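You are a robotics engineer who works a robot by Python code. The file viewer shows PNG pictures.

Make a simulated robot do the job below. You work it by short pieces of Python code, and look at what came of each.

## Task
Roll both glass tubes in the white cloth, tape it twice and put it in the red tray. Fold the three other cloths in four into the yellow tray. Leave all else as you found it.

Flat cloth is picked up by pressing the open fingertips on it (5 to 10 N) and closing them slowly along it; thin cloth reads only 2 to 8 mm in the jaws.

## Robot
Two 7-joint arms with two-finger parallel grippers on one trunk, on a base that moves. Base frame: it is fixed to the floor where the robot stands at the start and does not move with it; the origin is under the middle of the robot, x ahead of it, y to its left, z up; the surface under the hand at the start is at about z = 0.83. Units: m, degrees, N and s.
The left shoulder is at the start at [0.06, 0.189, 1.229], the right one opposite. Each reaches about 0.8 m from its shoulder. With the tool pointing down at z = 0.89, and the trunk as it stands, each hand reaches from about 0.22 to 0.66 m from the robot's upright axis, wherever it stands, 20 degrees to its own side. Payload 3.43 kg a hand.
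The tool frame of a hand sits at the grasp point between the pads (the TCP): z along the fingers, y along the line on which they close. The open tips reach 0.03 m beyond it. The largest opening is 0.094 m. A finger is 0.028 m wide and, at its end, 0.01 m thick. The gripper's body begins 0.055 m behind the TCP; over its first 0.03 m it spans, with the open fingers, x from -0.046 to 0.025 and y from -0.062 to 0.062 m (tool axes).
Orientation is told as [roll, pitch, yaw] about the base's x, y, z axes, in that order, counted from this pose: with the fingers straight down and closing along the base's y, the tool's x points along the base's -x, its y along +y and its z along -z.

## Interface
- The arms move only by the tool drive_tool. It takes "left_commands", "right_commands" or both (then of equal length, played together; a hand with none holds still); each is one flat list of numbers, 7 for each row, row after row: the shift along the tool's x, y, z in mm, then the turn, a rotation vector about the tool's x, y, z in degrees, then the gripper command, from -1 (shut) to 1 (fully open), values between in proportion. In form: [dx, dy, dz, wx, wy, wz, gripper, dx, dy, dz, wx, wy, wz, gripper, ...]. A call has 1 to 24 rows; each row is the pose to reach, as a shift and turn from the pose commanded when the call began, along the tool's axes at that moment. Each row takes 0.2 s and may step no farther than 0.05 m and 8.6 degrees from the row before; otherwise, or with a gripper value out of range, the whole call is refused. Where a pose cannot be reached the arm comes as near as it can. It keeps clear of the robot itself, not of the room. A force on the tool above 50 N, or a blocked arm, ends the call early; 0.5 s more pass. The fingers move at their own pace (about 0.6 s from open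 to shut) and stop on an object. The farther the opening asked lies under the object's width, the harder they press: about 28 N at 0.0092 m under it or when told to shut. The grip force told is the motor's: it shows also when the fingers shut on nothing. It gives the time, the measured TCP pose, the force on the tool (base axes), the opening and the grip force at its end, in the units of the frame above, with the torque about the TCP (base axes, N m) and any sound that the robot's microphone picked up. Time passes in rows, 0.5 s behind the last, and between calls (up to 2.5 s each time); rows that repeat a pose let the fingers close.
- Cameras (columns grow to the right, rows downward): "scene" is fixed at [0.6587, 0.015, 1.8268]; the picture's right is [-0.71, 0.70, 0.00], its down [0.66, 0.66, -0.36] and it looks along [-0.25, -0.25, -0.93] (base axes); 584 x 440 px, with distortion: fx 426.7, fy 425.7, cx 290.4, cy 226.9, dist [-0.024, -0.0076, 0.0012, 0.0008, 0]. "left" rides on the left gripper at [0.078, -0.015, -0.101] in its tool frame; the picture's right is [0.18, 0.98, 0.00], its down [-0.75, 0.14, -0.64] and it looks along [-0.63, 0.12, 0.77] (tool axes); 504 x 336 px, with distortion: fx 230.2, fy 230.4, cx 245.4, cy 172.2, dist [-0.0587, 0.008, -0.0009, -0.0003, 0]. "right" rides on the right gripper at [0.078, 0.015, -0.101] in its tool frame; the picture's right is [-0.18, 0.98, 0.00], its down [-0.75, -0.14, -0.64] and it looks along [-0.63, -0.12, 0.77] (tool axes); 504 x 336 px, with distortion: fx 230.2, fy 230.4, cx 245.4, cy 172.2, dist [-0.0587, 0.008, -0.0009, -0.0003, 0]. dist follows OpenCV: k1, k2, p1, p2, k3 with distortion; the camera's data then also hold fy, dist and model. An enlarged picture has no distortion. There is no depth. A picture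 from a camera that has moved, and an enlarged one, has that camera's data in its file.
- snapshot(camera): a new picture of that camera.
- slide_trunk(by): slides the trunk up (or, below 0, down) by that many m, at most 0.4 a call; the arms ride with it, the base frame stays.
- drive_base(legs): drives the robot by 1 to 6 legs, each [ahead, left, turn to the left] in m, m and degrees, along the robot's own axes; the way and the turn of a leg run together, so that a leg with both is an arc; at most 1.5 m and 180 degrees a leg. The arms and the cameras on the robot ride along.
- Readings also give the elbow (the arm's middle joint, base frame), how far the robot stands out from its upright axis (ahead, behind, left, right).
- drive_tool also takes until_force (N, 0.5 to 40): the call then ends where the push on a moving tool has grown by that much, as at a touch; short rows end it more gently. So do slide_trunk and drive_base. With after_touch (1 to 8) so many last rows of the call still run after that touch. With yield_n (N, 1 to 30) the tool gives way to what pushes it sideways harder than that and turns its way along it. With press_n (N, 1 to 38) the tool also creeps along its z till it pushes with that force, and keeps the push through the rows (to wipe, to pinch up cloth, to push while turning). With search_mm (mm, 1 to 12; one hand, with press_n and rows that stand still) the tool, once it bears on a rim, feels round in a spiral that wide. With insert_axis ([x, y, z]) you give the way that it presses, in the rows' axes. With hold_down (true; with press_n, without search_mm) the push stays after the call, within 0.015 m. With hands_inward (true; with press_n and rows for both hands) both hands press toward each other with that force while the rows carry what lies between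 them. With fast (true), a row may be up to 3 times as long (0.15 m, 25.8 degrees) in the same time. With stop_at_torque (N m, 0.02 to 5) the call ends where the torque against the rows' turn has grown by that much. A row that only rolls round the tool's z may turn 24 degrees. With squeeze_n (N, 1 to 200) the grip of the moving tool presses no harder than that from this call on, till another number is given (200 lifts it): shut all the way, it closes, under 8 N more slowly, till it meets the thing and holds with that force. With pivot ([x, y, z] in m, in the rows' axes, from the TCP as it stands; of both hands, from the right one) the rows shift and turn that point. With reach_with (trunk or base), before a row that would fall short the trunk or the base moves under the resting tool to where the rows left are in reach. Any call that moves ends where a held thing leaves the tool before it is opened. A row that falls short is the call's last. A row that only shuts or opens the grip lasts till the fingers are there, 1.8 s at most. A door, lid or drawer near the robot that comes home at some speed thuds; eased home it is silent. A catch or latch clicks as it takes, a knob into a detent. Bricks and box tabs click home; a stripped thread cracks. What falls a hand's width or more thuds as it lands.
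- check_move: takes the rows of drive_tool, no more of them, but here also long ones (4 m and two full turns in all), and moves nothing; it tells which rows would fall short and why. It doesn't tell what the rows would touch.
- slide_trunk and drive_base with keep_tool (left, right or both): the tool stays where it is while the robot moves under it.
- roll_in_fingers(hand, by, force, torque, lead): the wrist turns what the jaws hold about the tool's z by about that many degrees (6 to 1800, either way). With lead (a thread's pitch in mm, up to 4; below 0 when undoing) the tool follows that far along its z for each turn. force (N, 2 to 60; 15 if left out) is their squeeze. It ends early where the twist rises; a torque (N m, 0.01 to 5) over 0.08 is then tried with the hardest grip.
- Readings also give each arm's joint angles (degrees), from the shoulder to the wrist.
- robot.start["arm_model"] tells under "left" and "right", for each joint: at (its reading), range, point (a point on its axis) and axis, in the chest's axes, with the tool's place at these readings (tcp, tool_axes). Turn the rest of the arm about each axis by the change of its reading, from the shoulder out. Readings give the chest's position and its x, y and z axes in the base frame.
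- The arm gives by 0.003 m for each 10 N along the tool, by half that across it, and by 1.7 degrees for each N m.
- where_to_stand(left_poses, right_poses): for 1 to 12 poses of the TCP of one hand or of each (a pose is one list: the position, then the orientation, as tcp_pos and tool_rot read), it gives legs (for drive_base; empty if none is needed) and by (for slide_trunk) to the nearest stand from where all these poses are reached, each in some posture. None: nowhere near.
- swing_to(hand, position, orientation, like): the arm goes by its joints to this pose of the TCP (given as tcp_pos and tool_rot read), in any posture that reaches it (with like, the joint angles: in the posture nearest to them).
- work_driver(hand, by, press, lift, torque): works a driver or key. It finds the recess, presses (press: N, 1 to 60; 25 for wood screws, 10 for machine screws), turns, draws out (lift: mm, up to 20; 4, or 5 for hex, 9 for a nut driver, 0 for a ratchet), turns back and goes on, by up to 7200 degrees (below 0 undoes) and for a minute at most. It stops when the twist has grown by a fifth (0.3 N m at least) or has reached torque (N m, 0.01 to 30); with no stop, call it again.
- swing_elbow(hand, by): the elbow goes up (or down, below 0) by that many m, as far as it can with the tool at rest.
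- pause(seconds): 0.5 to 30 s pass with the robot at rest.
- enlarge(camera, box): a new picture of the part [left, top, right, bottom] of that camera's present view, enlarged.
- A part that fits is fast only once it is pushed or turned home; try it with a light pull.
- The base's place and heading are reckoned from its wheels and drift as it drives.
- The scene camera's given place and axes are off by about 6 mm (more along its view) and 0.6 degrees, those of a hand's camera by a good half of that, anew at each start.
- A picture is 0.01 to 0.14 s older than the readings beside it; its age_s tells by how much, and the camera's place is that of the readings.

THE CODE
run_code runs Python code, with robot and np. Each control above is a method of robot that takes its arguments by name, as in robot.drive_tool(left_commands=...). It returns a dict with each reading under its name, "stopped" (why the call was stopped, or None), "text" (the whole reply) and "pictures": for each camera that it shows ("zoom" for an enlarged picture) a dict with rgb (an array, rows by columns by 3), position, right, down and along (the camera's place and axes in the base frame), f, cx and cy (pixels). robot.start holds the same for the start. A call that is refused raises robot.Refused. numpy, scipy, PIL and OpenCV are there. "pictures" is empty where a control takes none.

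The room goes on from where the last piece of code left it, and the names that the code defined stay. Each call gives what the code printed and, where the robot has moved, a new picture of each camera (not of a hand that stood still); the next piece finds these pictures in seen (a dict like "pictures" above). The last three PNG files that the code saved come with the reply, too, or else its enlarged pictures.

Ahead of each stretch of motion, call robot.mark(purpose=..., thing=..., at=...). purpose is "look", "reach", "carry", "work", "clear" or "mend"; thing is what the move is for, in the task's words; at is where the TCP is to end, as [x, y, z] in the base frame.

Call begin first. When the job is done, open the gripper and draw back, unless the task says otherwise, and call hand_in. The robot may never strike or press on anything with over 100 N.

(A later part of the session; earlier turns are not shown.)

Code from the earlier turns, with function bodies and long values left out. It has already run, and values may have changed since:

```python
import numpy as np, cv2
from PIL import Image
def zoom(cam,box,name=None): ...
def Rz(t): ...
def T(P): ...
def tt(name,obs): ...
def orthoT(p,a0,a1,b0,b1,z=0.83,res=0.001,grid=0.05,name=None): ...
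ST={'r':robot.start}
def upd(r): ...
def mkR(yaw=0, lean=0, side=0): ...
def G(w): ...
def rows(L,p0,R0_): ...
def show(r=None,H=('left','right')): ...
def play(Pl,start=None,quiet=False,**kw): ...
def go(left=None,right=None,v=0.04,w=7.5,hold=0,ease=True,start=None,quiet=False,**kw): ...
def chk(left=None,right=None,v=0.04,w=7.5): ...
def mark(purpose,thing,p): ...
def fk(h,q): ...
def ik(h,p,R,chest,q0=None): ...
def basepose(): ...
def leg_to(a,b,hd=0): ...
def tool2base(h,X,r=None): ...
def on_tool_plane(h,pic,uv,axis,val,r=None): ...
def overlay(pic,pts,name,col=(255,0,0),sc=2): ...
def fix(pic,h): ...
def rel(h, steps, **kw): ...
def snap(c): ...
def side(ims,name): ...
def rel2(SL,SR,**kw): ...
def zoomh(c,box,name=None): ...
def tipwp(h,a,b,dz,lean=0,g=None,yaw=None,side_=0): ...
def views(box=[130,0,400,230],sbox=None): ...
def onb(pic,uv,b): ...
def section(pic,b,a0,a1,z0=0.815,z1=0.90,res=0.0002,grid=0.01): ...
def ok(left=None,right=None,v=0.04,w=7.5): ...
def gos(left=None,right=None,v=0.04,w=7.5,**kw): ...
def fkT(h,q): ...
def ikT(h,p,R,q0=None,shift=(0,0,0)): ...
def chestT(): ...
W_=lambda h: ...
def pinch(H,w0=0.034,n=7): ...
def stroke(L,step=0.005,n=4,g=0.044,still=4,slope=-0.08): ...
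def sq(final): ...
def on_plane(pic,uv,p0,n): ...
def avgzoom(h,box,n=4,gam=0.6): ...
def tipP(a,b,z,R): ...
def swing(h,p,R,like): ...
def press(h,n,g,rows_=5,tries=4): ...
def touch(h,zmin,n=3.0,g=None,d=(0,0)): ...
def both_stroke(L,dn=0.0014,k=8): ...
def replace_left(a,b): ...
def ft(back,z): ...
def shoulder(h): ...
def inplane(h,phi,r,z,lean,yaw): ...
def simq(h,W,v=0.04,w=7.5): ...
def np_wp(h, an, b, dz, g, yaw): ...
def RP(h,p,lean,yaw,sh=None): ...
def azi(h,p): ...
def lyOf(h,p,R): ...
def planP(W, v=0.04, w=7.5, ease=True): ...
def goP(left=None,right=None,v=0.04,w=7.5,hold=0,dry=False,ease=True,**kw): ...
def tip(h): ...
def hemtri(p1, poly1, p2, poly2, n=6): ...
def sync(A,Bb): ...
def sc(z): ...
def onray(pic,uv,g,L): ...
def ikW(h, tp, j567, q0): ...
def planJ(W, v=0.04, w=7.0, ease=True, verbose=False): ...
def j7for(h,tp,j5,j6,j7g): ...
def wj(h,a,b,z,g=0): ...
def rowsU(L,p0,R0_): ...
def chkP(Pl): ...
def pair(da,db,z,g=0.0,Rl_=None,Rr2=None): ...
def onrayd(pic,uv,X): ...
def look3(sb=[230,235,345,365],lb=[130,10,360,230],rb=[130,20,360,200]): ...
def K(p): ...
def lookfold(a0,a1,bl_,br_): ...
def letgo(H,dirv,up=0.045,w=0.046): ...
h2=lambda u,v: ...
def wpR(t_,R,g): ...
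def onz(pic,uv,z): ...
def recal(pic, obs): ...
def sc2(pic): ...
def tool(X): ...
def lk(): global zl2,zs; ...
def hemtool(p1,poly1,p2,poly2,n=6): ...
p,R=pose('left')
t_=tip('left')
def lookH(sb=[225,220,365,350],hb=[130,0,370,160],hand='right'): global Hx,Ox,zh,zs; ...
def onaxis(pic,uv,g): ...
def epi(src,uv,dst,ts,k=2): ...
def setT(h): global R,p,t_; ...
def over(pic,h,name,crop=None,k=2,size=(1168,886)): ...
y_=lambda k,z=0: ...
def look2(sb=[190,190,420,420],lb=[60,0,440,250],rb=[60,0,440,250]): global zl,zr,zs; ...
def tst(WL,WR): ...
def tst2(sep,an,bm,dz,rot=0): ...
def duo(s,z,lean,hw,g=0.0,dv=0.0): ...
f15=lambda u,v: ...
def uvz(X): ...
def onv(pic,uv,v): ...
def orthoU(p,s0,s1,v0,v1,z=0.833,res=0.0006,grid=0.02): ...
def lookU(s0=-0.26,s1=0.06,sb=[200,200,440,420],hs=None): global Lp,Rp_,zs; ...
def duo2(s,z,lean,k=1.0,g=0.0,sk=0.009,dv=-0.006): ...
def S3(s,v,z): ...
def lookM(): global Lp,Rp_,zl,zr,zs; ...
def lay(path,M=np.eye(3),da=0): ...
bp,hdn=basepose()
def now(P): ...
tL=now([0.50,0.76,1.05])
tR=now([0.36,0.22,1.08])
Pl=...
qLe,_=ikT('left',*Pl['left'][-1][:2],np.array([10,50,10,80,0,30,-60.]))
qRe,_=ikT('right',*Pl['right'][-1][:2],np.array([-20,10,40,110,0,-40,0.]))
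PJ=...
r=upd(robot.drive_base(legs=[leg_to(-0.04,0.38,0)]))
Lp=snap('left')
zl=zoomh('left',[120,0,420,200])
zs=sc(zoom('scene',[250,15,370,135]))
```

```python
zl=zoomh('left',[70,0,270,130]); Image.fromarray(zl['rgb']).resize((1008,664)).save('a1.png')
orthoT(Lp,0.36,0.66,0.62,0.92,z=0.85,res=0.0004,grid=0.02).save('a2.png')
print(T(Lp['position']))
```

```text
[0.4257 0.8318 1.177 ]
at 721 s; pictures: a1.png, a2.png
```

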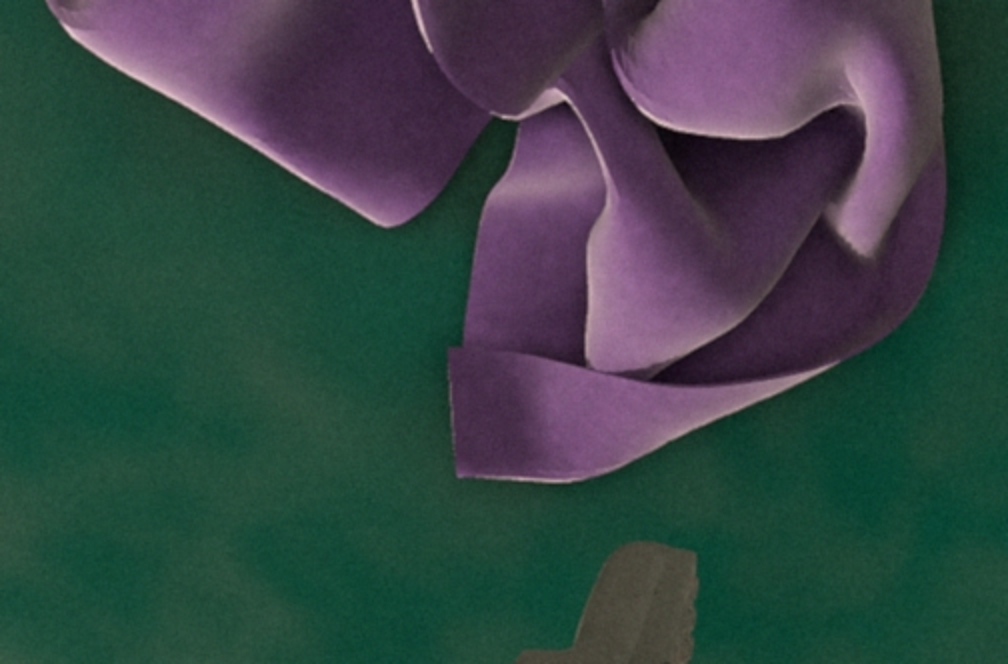

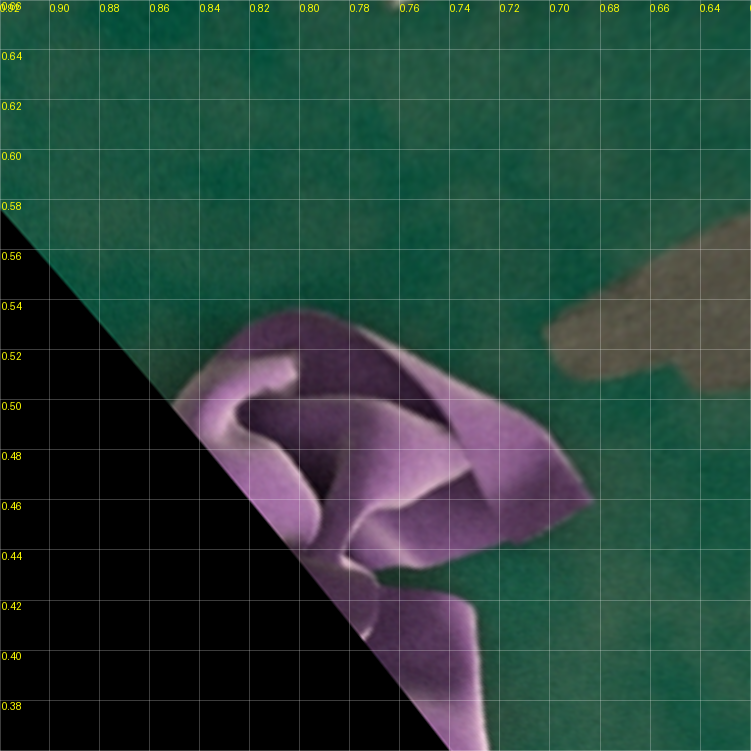

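```python
W=[(np.array([0.466,0.712,0.92]),2,-64,0.055),(np.array([0.462,0.706,0.875]),0,-65,0.055)]
mark('reach','purple cloth',np.array([0.462,0.706,0.868]))
r=goP(left=W,v=0.03)
zl=zoomh('left',[120,0,400,190]); Image.fromarray(zl['rgb']).resize((1008,664)).save('a1.png'); Lp2=snap('left')
orthoT(Lp2,0.36,0.58,0.62,0.88,z=0.845,res=0.0004,grid=0.02).save('a2.png')
```

```text
8 rows: every row is in reach
left p [0.4623 0.7053 0.9057] z [-0. -0. -1.] y [ 0.91  0.42 -0.  ] F [-0.5  0.2  0.5] open 0.0552 grip 0.1 q [14.4, 69.0, 19.3, 65.3, -0.1, 26.4, -80.2]
at 723 s; pictures: scene, left, a1.png, a2.png
```

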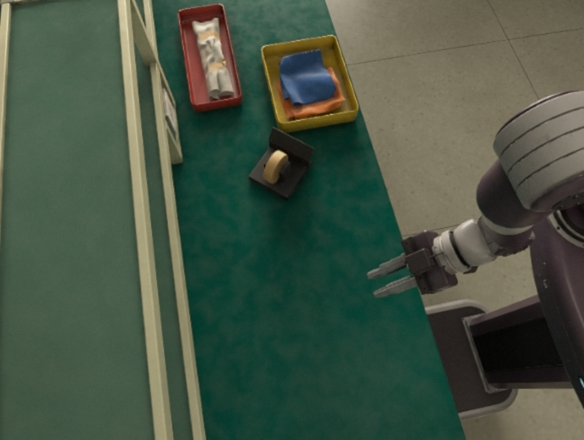

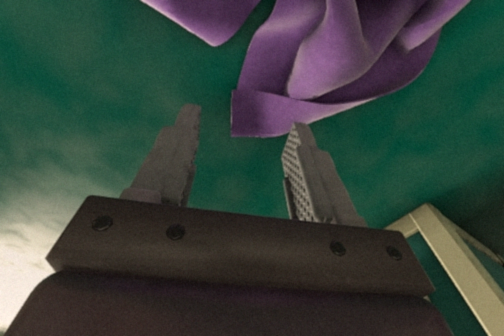

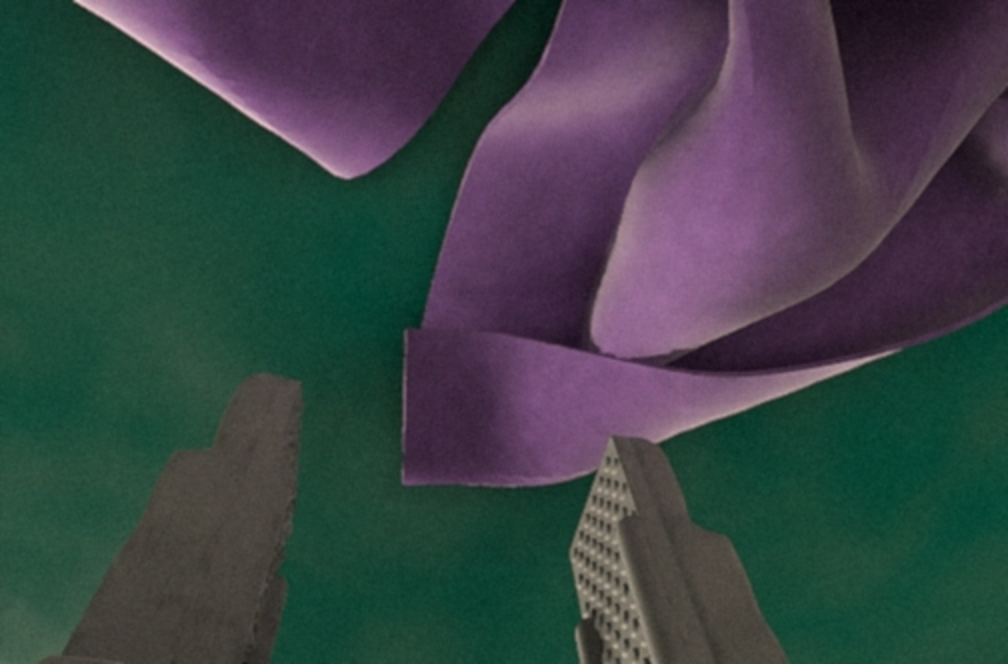

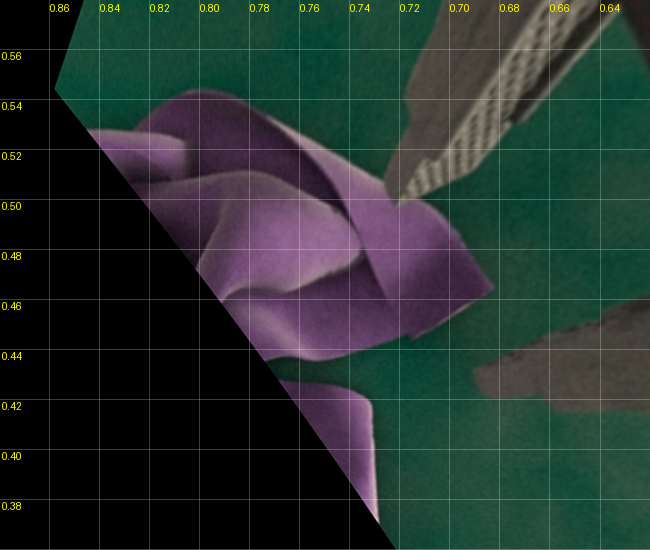

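```python
mark('reach','purple cloth',np.array([0.466,0.708,0.866]))
r=goP(left=[(np.array([0.466,0.708,0.846]),0,-65,0.055)],v=0.016)
r=rel('left',[([0,0,0],0.055)]*5,press_n=6,squeeze_n=200); print(tip('left'))
r=rel('left',[([0,0,0],w) for w in (0.048,0.041,0.034,0.027,0.02,0.014,0.007,0,0)],press_n=6)
zl=zoomh('left',[150,50,350,180]); Image.fromarray(zl['rgb']).resize((1008,664)).save('a1.png')
```

```text
2 rows: every row is in reach
left p [0.4658 0.7089 0.8755] z [-0. -0. -1.] y [ 0.91  0.42 -0.  ] F [-0.4  0.   0.6] open 0.0552 grip 0.0 q [14.7, 75.7, 17.8, 59.6, 0.0, 26.9, -80.5]
left p [0.4663 0.7083 0.8687] z [-0.  0. -1.] y [ 0.91  0.42 -0.  ] F [-0.2  0.2  1. ] open 0.0552 grip 0.0 q [14.7, 77.0, 17.5, 58.5, -0.1, 26.9, -80.4]
[0.4662 0.7083 0.8387]
left p [0.4665 0.7083 0.8666] z [ 0. -0. -1.] y [0.91 0.42 0.  ] F [-1.  -0.8  5.9] open 0.0031 grip 13.2 q [14.7, 77.5, 17.5, 58.1, 0.2, 26.6, -80.9]
at 738 s; pictures: scene, left, a1.png
```

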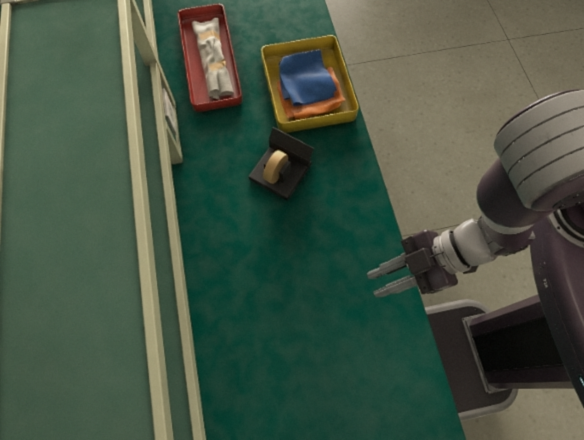

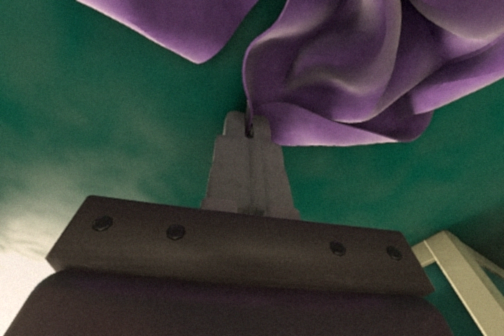

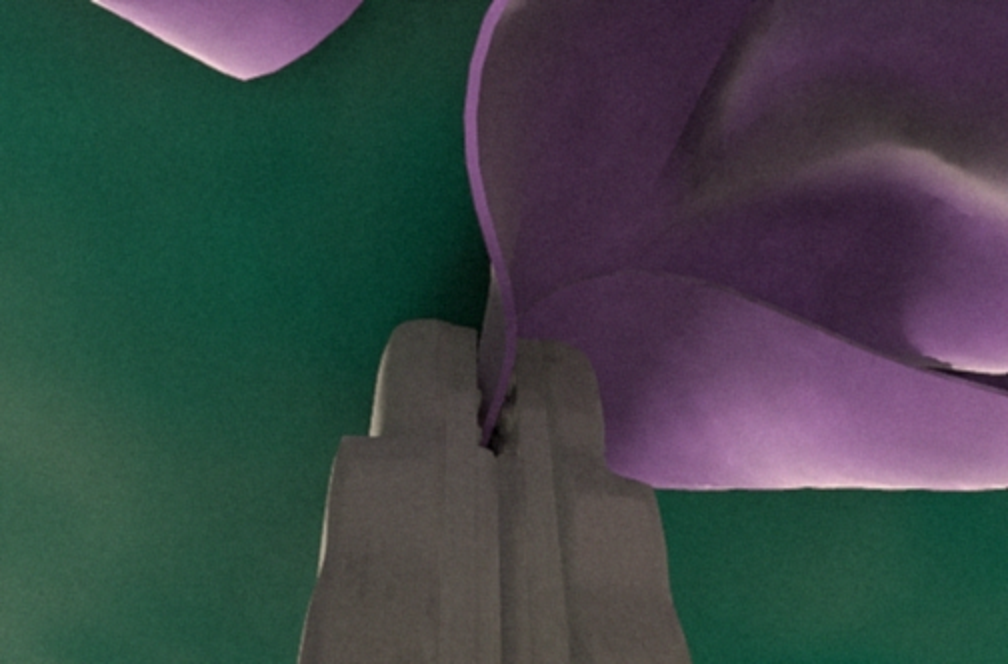

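```python
W=[(np.array([0.462,0.715,0.98]),5,-62,0.0),(np.array([0.49,0.64,1.22]),20,-50,0.0),(np.array([0.55,0.35,1.33]),40,-30,0.0)]
mark('carry','purple cloth',W[-1][0])
r=goP(left=W,v=0.033)
robot.pause(seconds=1.2)
lookH(sb=[200,290,400,440],hb=[150,0,450,200])
```

```text
23 rows: every row is in reach
left p [0.5333 0.3563 1.3496] z [ 0.58 -0.26 -0.77] y [0.48 0.88 0.07] F [-0.1  0.2  0.1] open 0.0029 grip 13.8 q [-24.7, 20.1, 11.4, 80.8, -0.5, 28.0, -5.7]
at 746 s; pictures: scene, left, a1.png, a2.png
```

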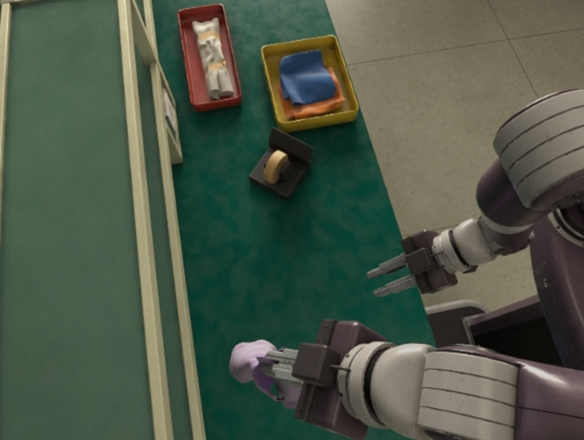

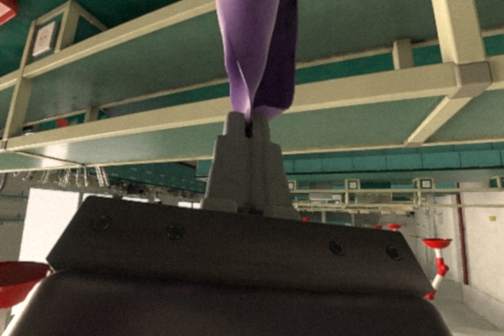

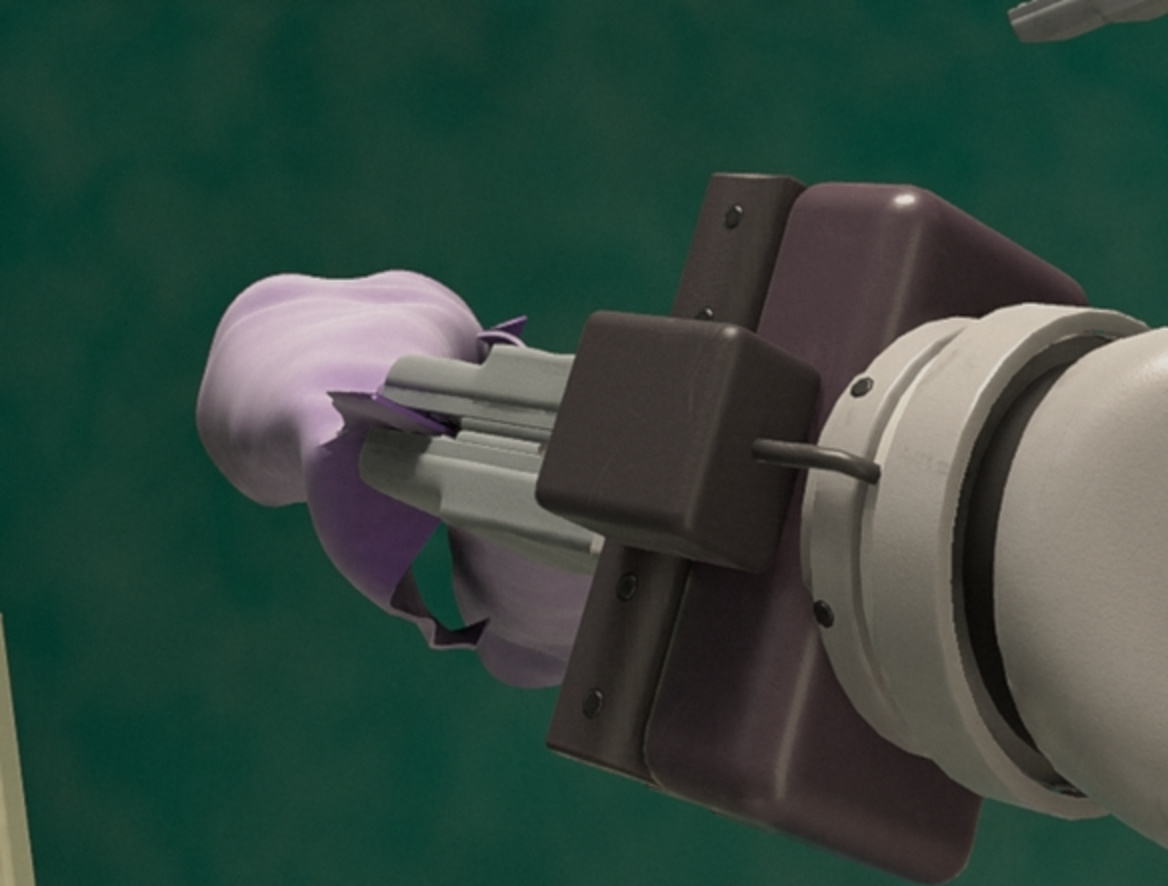

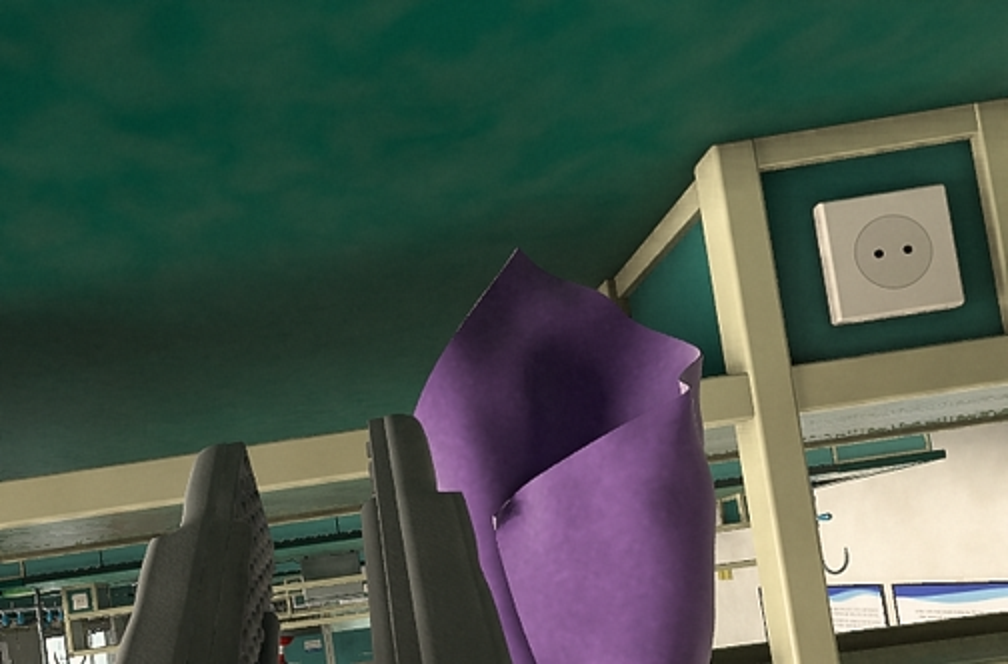

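```python
X=T(tt('low',[(zs,h2(525,318)),(zh,h2(517,248))])); print(np.linalg.norm(X-tip('left')))
for x in epi(zh,h2(517,248),zs,np.arange(0.26,0.46,0.02)): print(x)
z1=sc2(sc(zoom('scene',[220,325,320,420]))); z2=zoomh('right',[250,60,380,200])
Image.fromarray(z1['rgb']).resize((1168,886)).save('a1.png'); Image.fromarray(z2['rgb']).resize((1008,664)).save('a2.png')
```

```text
low [0.5123 0.3086 0.9715] [array([17.8, 30.2]), array([-26.7,  10.2])]
0.3592835378173188
([0.437, 0.308, 1.001], [788.0, 321.0])
([0.455, 0.314, 0.993], [737.0, 352.0])
([0.472, 0.32, 0.985], [687.0, 383.0])
([0.49, 0.325, 0.977], [638.0, 413.0])
([0.507, 0.331, 0.969], [589.0, 443.0])
([0.524, 0.336, 0.96], [541.0, 473.0])
([0.542, 0.342, 0.952], [493.0, 502.0])
([0.559, 0.347, 0.944], [446.0, 531.0])
([0.577, 0.353, 0.936], [399.0, 560.0])
([0.594, 0.359, 0.928], [353.0, 589.0])
at 747 s; pictures: a1.png, a2.png
```

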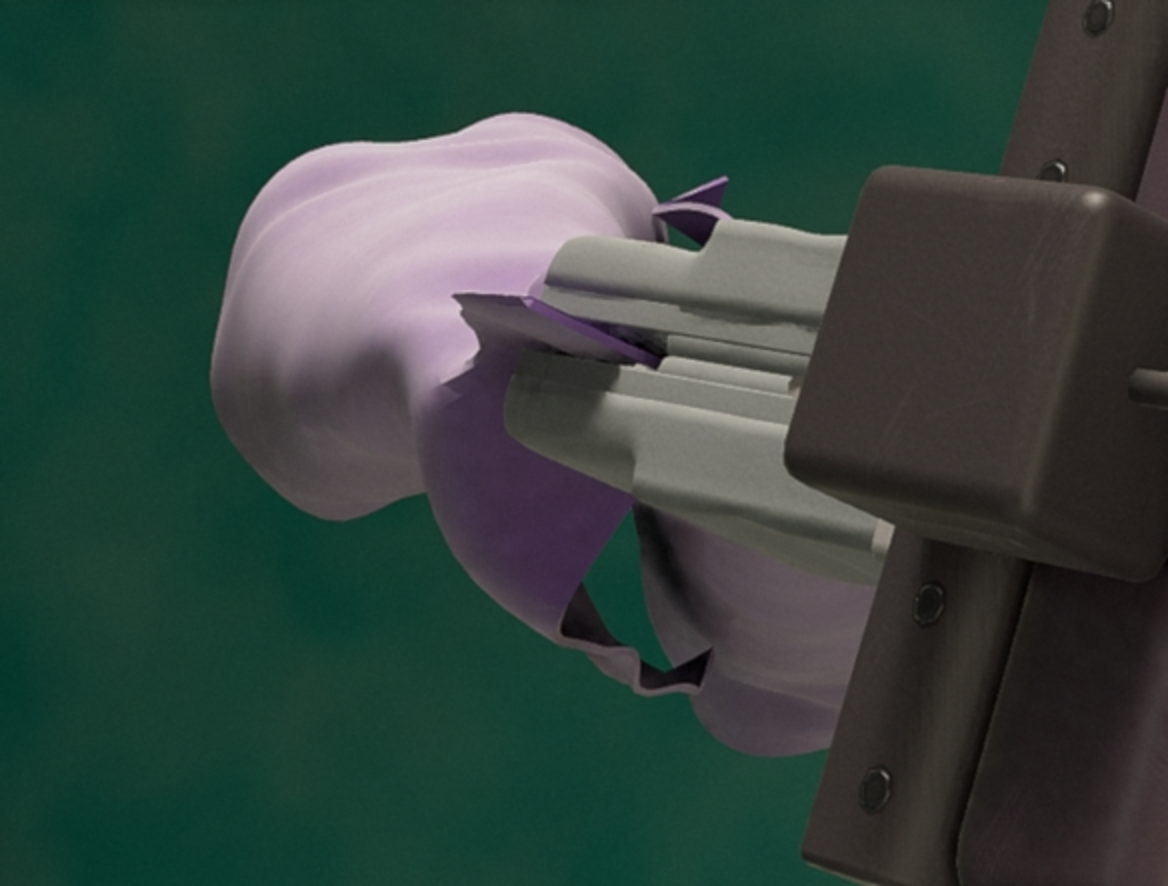

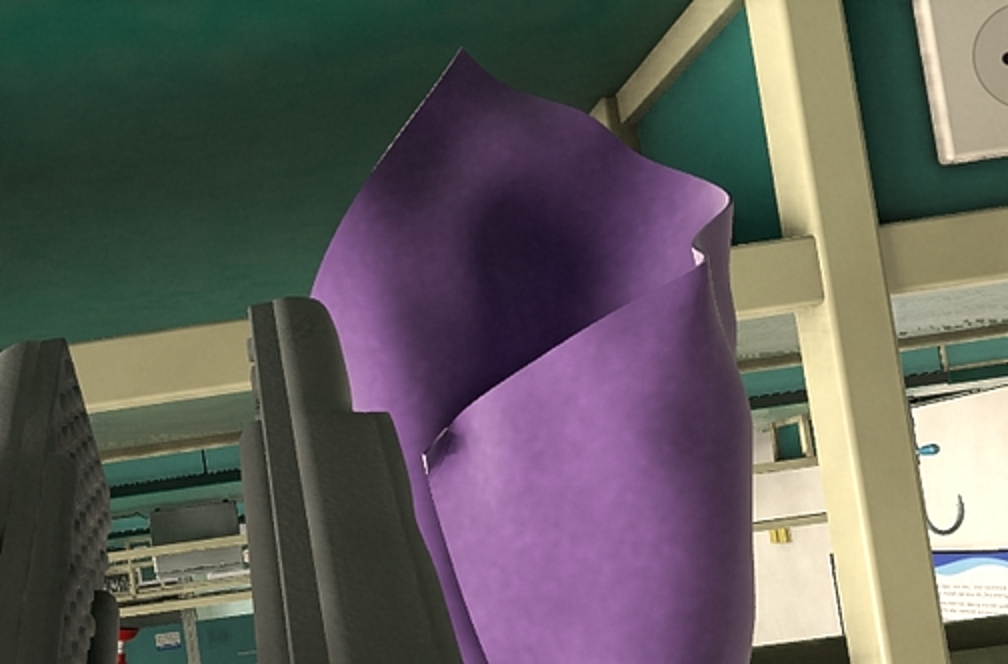

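```python
setT('right'); zs0=sc(zoom('scene',[340,240,420,310])); over(zs0,'right','a1.png')
for uv in [(727,178),(655,212),(730,215)]:
    for uv2 in [(425,456),(427,474),(450,427)]:
        tt(str(uv)+str(uv2),[(z1,h2(*uv)),(z2,h2(*uv2))])
z3=zoomh('right',[275,135,325,185]); Image.fromarray(z3['rgb']).resize((1008,664)).save('a2.png')
z4=sc2(sc(zoom('scene',[270,335,310,365]))); Image.fromarray(z4['rgb']).resize((1168,886)).save('a3.png')
```

```text
-0.01155 [409. 526.] [507. 523.]
0.01155 [468. 683.] [565. 675.]
(727, 178)(425, 456) [0.5282 0.301  1.0796] [array([ 5.5, 12.7]), array([-8.3,  2.1])]
(727, 178)(427, 474) [0.5284 0.3012 1.085 ] [array([ 5.2, 11.9]), array([-7.8,  1.9])]
(727, 178)(450, 427) [0.5269 0.3046 1.0728] [array([11.1, 23.7]), array([-16. ,   4.1])]
(655, 212)(425, 456) [0.5424 0.3041 1.0785] [array([ 5.5, 12.8]), array([-8.,  2.])]
(655, 212)(427, 474) [0.5424 0.3043 1.0841] [array([ 5.1, 11.9]), array([-7.4,  1.8])]
(655, 212)(450, 427) [0.5412 0.308  1.0713] [array([11.3, 24.3]), array([-15.6,   4. ])]
(730, 215)(425, 456) [0.5297 0.3045 1.0792] [array([2.1, 4.8]), array([-3.1,  0.7])]
(730, 215)(427, 474) [0.5298 0.3046 1.0846] [array([1.7, 4. ]), array([-2.6,  0.6])]
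(730, 215)(450, 427) [0.5285 0.3082 1.0722] [array([ 7.5, 16. ]), array([-10.7,   2.6])]
at 747 s; pictures: a1.png, a2.png, a3.png
```

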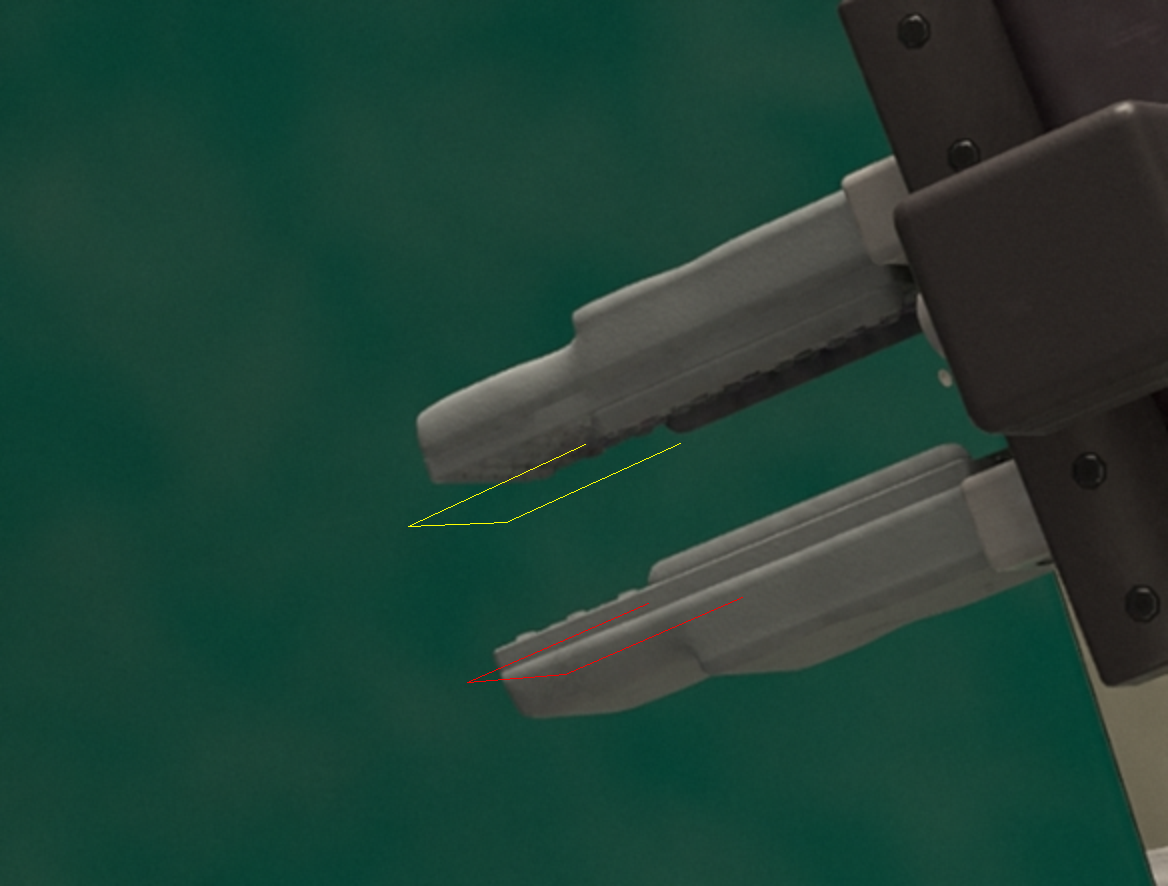

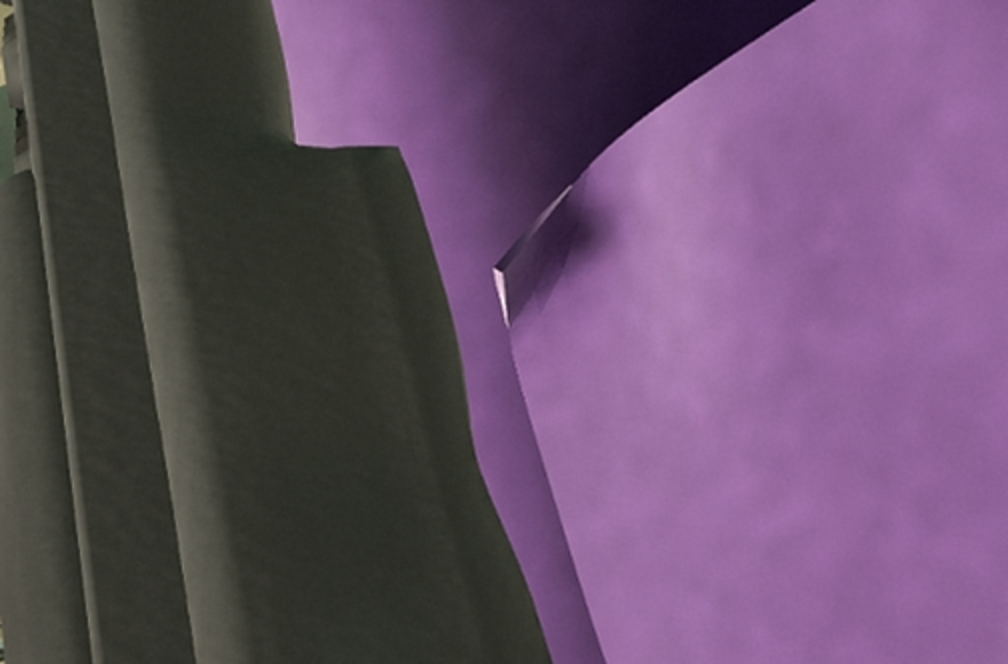

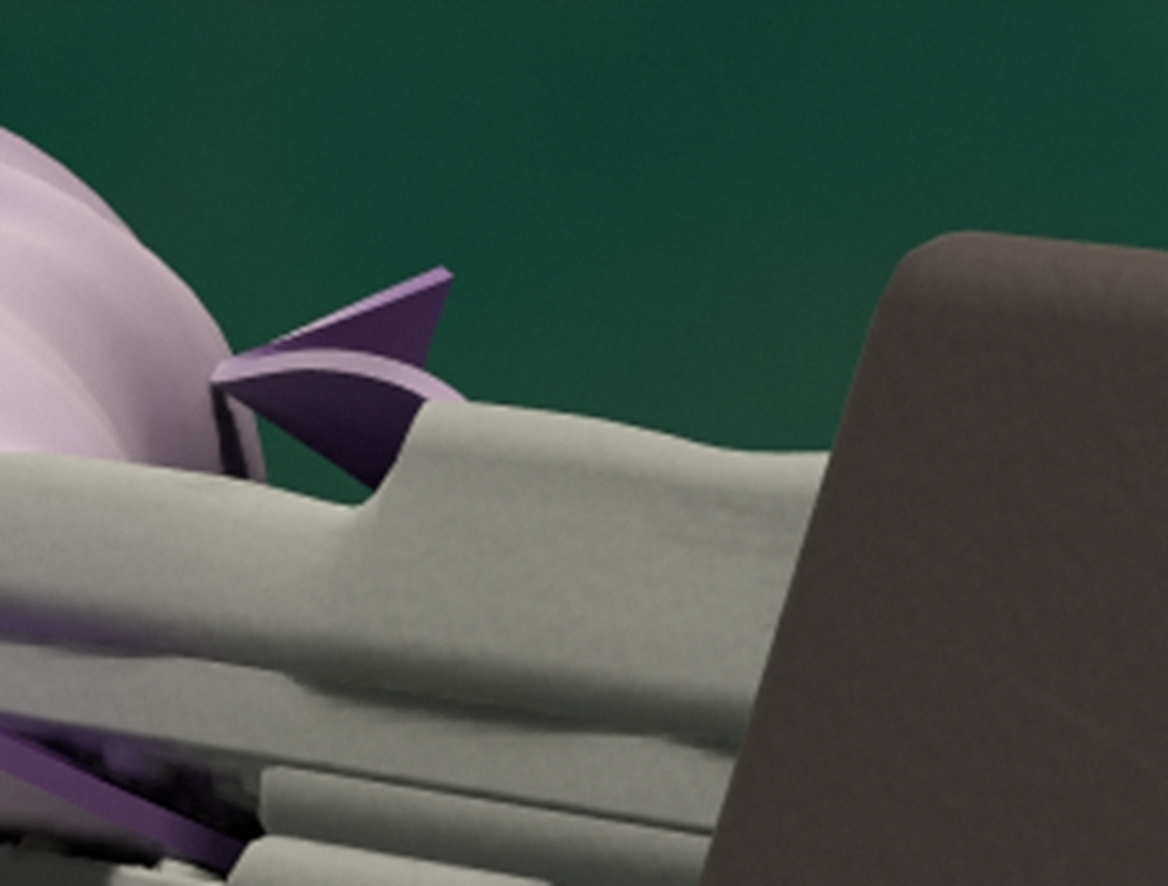

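```python
_,Dsc=recal(zs0,[(h2(464,567),t_+R@[-0.014,0,0])]); print(Dsc)
tg=np.array([0.44,0.275,1.07]); RR=Rz(18)@mkR(0,92)
WR=[wpR(tg,RR,0.02)]; print(ikT('right',*WR[0][:2],np.array(ST['r']['right_joint angles'])))
mark('reach','purple cloth',WR[0][0])
r=gos(right=WR,v=0.025,w=6)
lookH(sb=[225,300,345,410],hb=[130,0,400,180]); setT('right')
```

```text
[ 0.0045  0.004  -0.0018]
(array([   2.,   52.,   57.,   93.,  -21., -113.,   -8.]), 0.0)
9 rows: every row is in reach
right p [0.4118 0.267  1.0688] z [0.95 0.31 0.03] y [-0.31  0.95  0.  ] F [-0.8 -0.2  0.2] open 0.0202 grip 0.1 q [1.4, 52.4, 55.7, 94.9, -20.4, -113.6, -7.9]
at 750 s; pictures: scene, right, a1.png, a2.png
```

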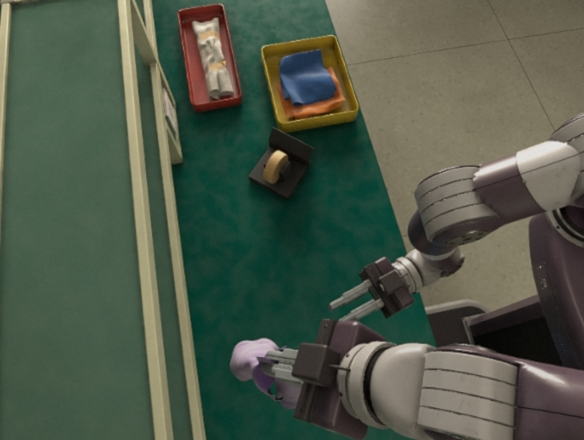

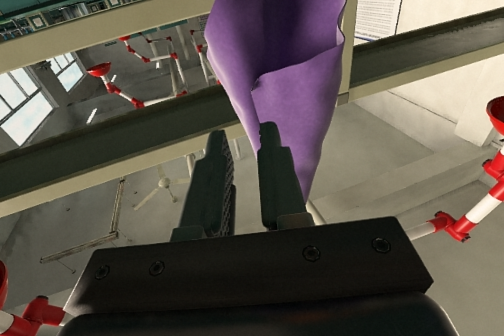

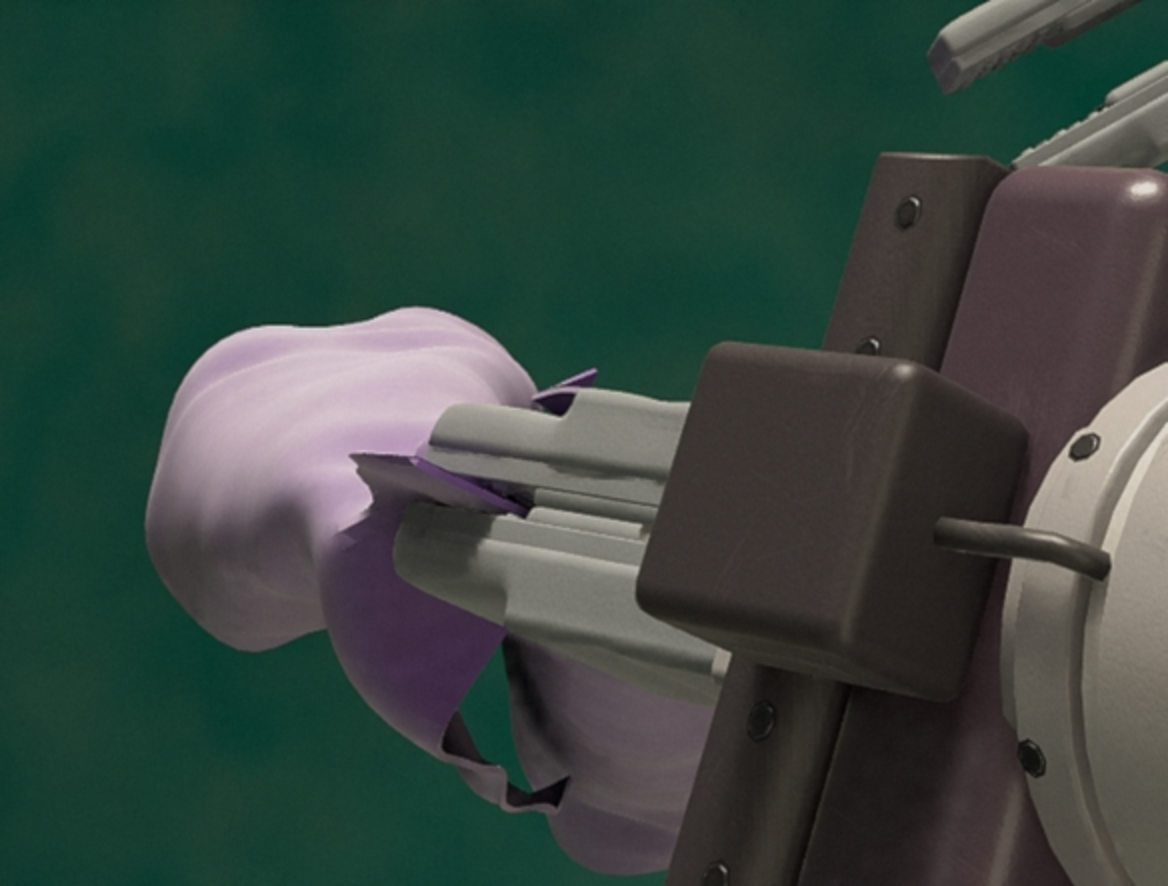

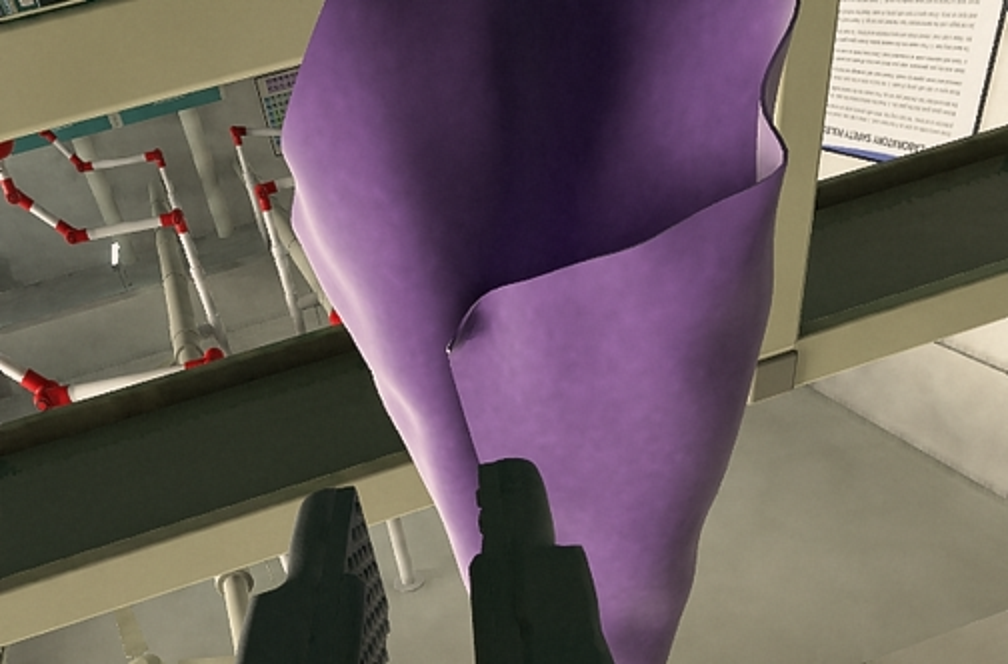

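```python
z5=zoomh('right',[230,65,290,115]); z6=sc(zoom('scene',[270,335,310,365])); zs0=sc(zoom('scene',[305,280,365,330]))
Image.fromarray(z5['rgb']).resize((1008,664)).save('a2.png'); Image.fromarray(z6['rgb']).resize((1168,886)).save('a3.png'); over(zs0,'right','a1.png')
```

```text
-0.0101 [529. 585.] [497. 636.]
0.0101 [638. 767.] [602. 812.]
at 750 s; pictures: a2.png, a3.png, a1.png
```

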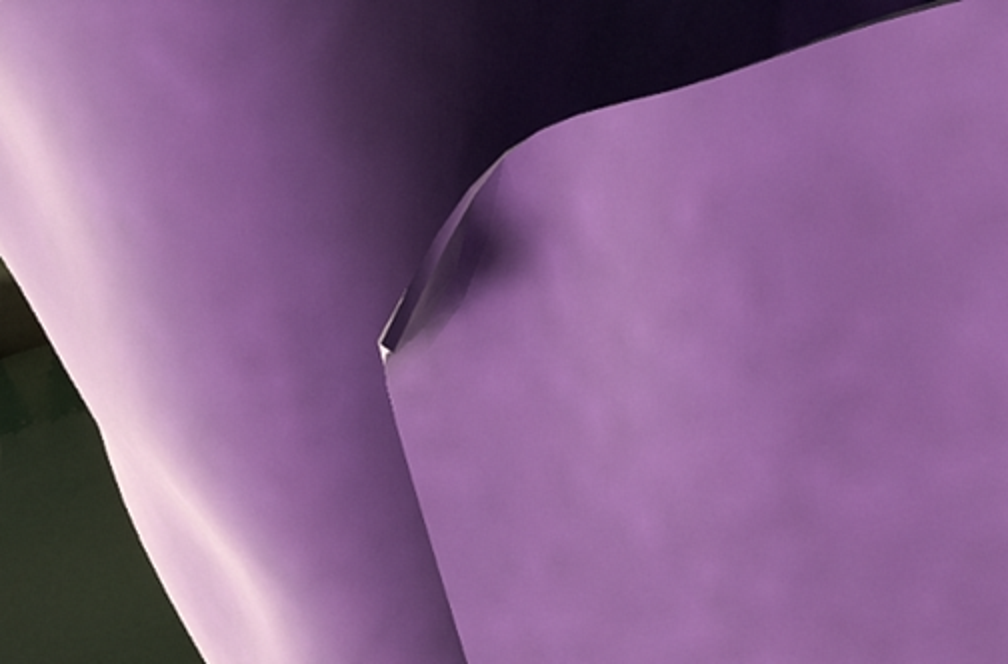

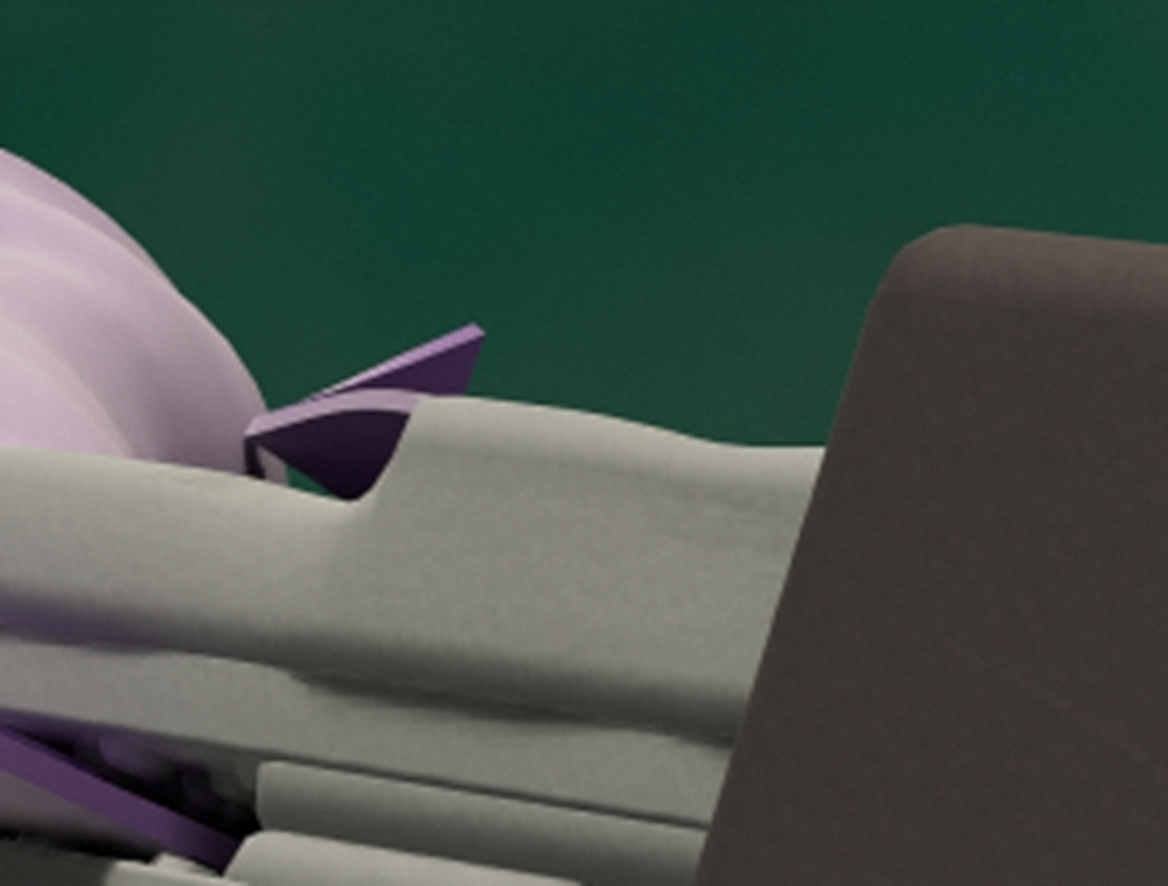

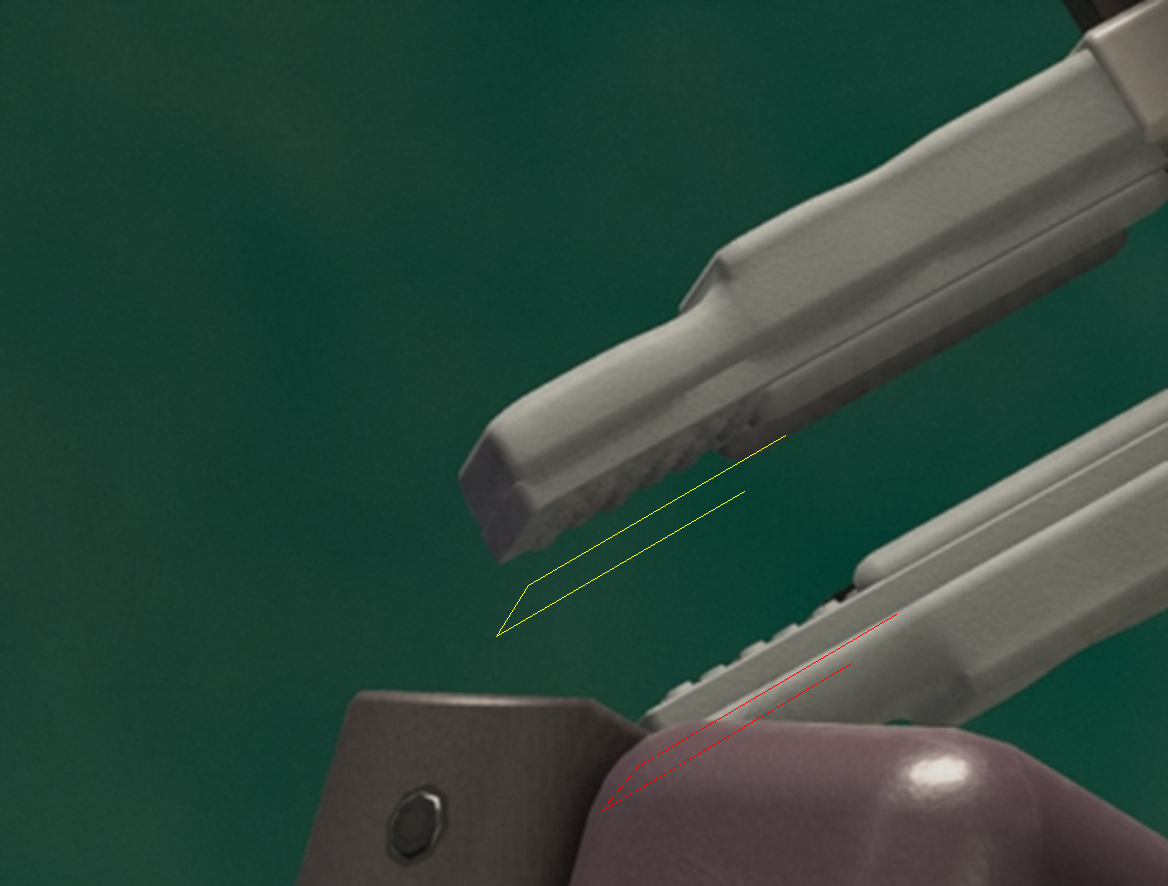

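```python
_,Dsc=recal(zs0,[(h2(592,613.5),t_+R@[-0.014,0,0])]); print(Dsc); z6c=sc2(z6)
Et=T(tt('tip',[(z6c,h2(480,330)),(z5,h2(385,348))])); Eh=T(tt('hinge top',[(z6c,h2(250,430)),(z5,h2(388,368))]))
for x in epi(z5,h2(505,155),z6c,np.arange(0.20,0.26,0.006)): print(x)
tt('hb',[(z3,h2(570,190)),(z5,h2(505,155))]); tt('tip rr',[(z3,h2(495,268)),(z5,h2(385,348))])
tt('Z',[(z2,h2(462,48)),(zh,h2(500,-200))]) if False else None
print(np.linalg.norm(Et-tip('left')),np.linalg.norm(Et-Eh))
```

```text
[ 0.0021  0.0055 -0.0011]
tip [0.5333 0.3103 1.0773] [array([0.5, 1. ]), array([-0.9,  0.4])]
hinge top [0.5474 0.3139 1.085 ] [array([1.2, 2.6]), array([-1.9,  0.7])]
([0.495, 0.31, 1.052], [1098.0, 228.0])
([0.501, 0.311, 1.054], [1019.0, 273.0])
([0.506, 0.313, 1.056], [938.0, 319.0])
([0.511, 0.315, 1.058], [857.0, 364.0])
([0.517, 0.317, 1.06], [776.0, 411.0])
([0.522, 0.318, 1.062], [694.0, 457.0])
([0.528, 0.32, 1.064], [611.0, 504.0])
([0.533, 0.322, 1.066], [528.0, 551.0])
([0.538, 0.324, 1.068], [443.0, 599.0])
([0.544, 0.326, 1.07], [359.0, 647.0])
hb [0.5415 0.3212 1.0693] [array([15.6, -5.3]), array([-21.3,   8.5])]
tip rr [0.534  0.3087 1.0777] [array([ 8.7, -2.4]), array([-11.6,   4. ])]
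0.25265411854307107 0.016421580800707377
at 750 s; pictures: none, as the robot has not moved
```

```python
Eb=np.array([0.536,0.323,1.067]); Em=(Eh+Eb)/2
zz=Em-Et; zz/=np.linalg.norm(zz); xx=Eb-Eh; xx-=zz*(xx@zz); xx/=np.linalg.norm(xx); RE=np.c_[xx,np.cross(zz,xx),zz]; print(RE.round(2))
pre=Et-zz*0.015; qR=np.array(ST['r']['right_joint angles'])
for x in (pre,Em): print(ikT('right',*wpR(x,RE,0)[:2],qR))
WR=[wpR(pre,RE,0.016)]
mark('reach','purple cloth',WR[0][0])
r=gos(right=WR,v=0.018,w=6)
lookH(sb=[262,305,332,370],hb=[190,80,300,170]); setT('right')
```

```text
[[-0.5  -0.49  0.71]
 [ 0.38  0.61  0.69]
 [-0.78  0.62 -0.12]]
(array([ 13.,  54.,  35.,  87., -56., -81.,  42.]), 0.0)
(array([  9.,  56.,  34.,  84., -53., -80.,  44.]), 0.0)
9 rows: every row is in reach
right p [0.5014 0.2785 1.0831] z [ 0.71  0.69 -0.12] y [-0.5   0.61  0.62] F [-0.9 -0.   0.2] open 0.0172 grip 0.0 q [12.6, 53.1, 35.4, 88.1, -56.2, -81.5, 41.0]
at 752 s; pictures: scene, right, a1.png, a2.png
```

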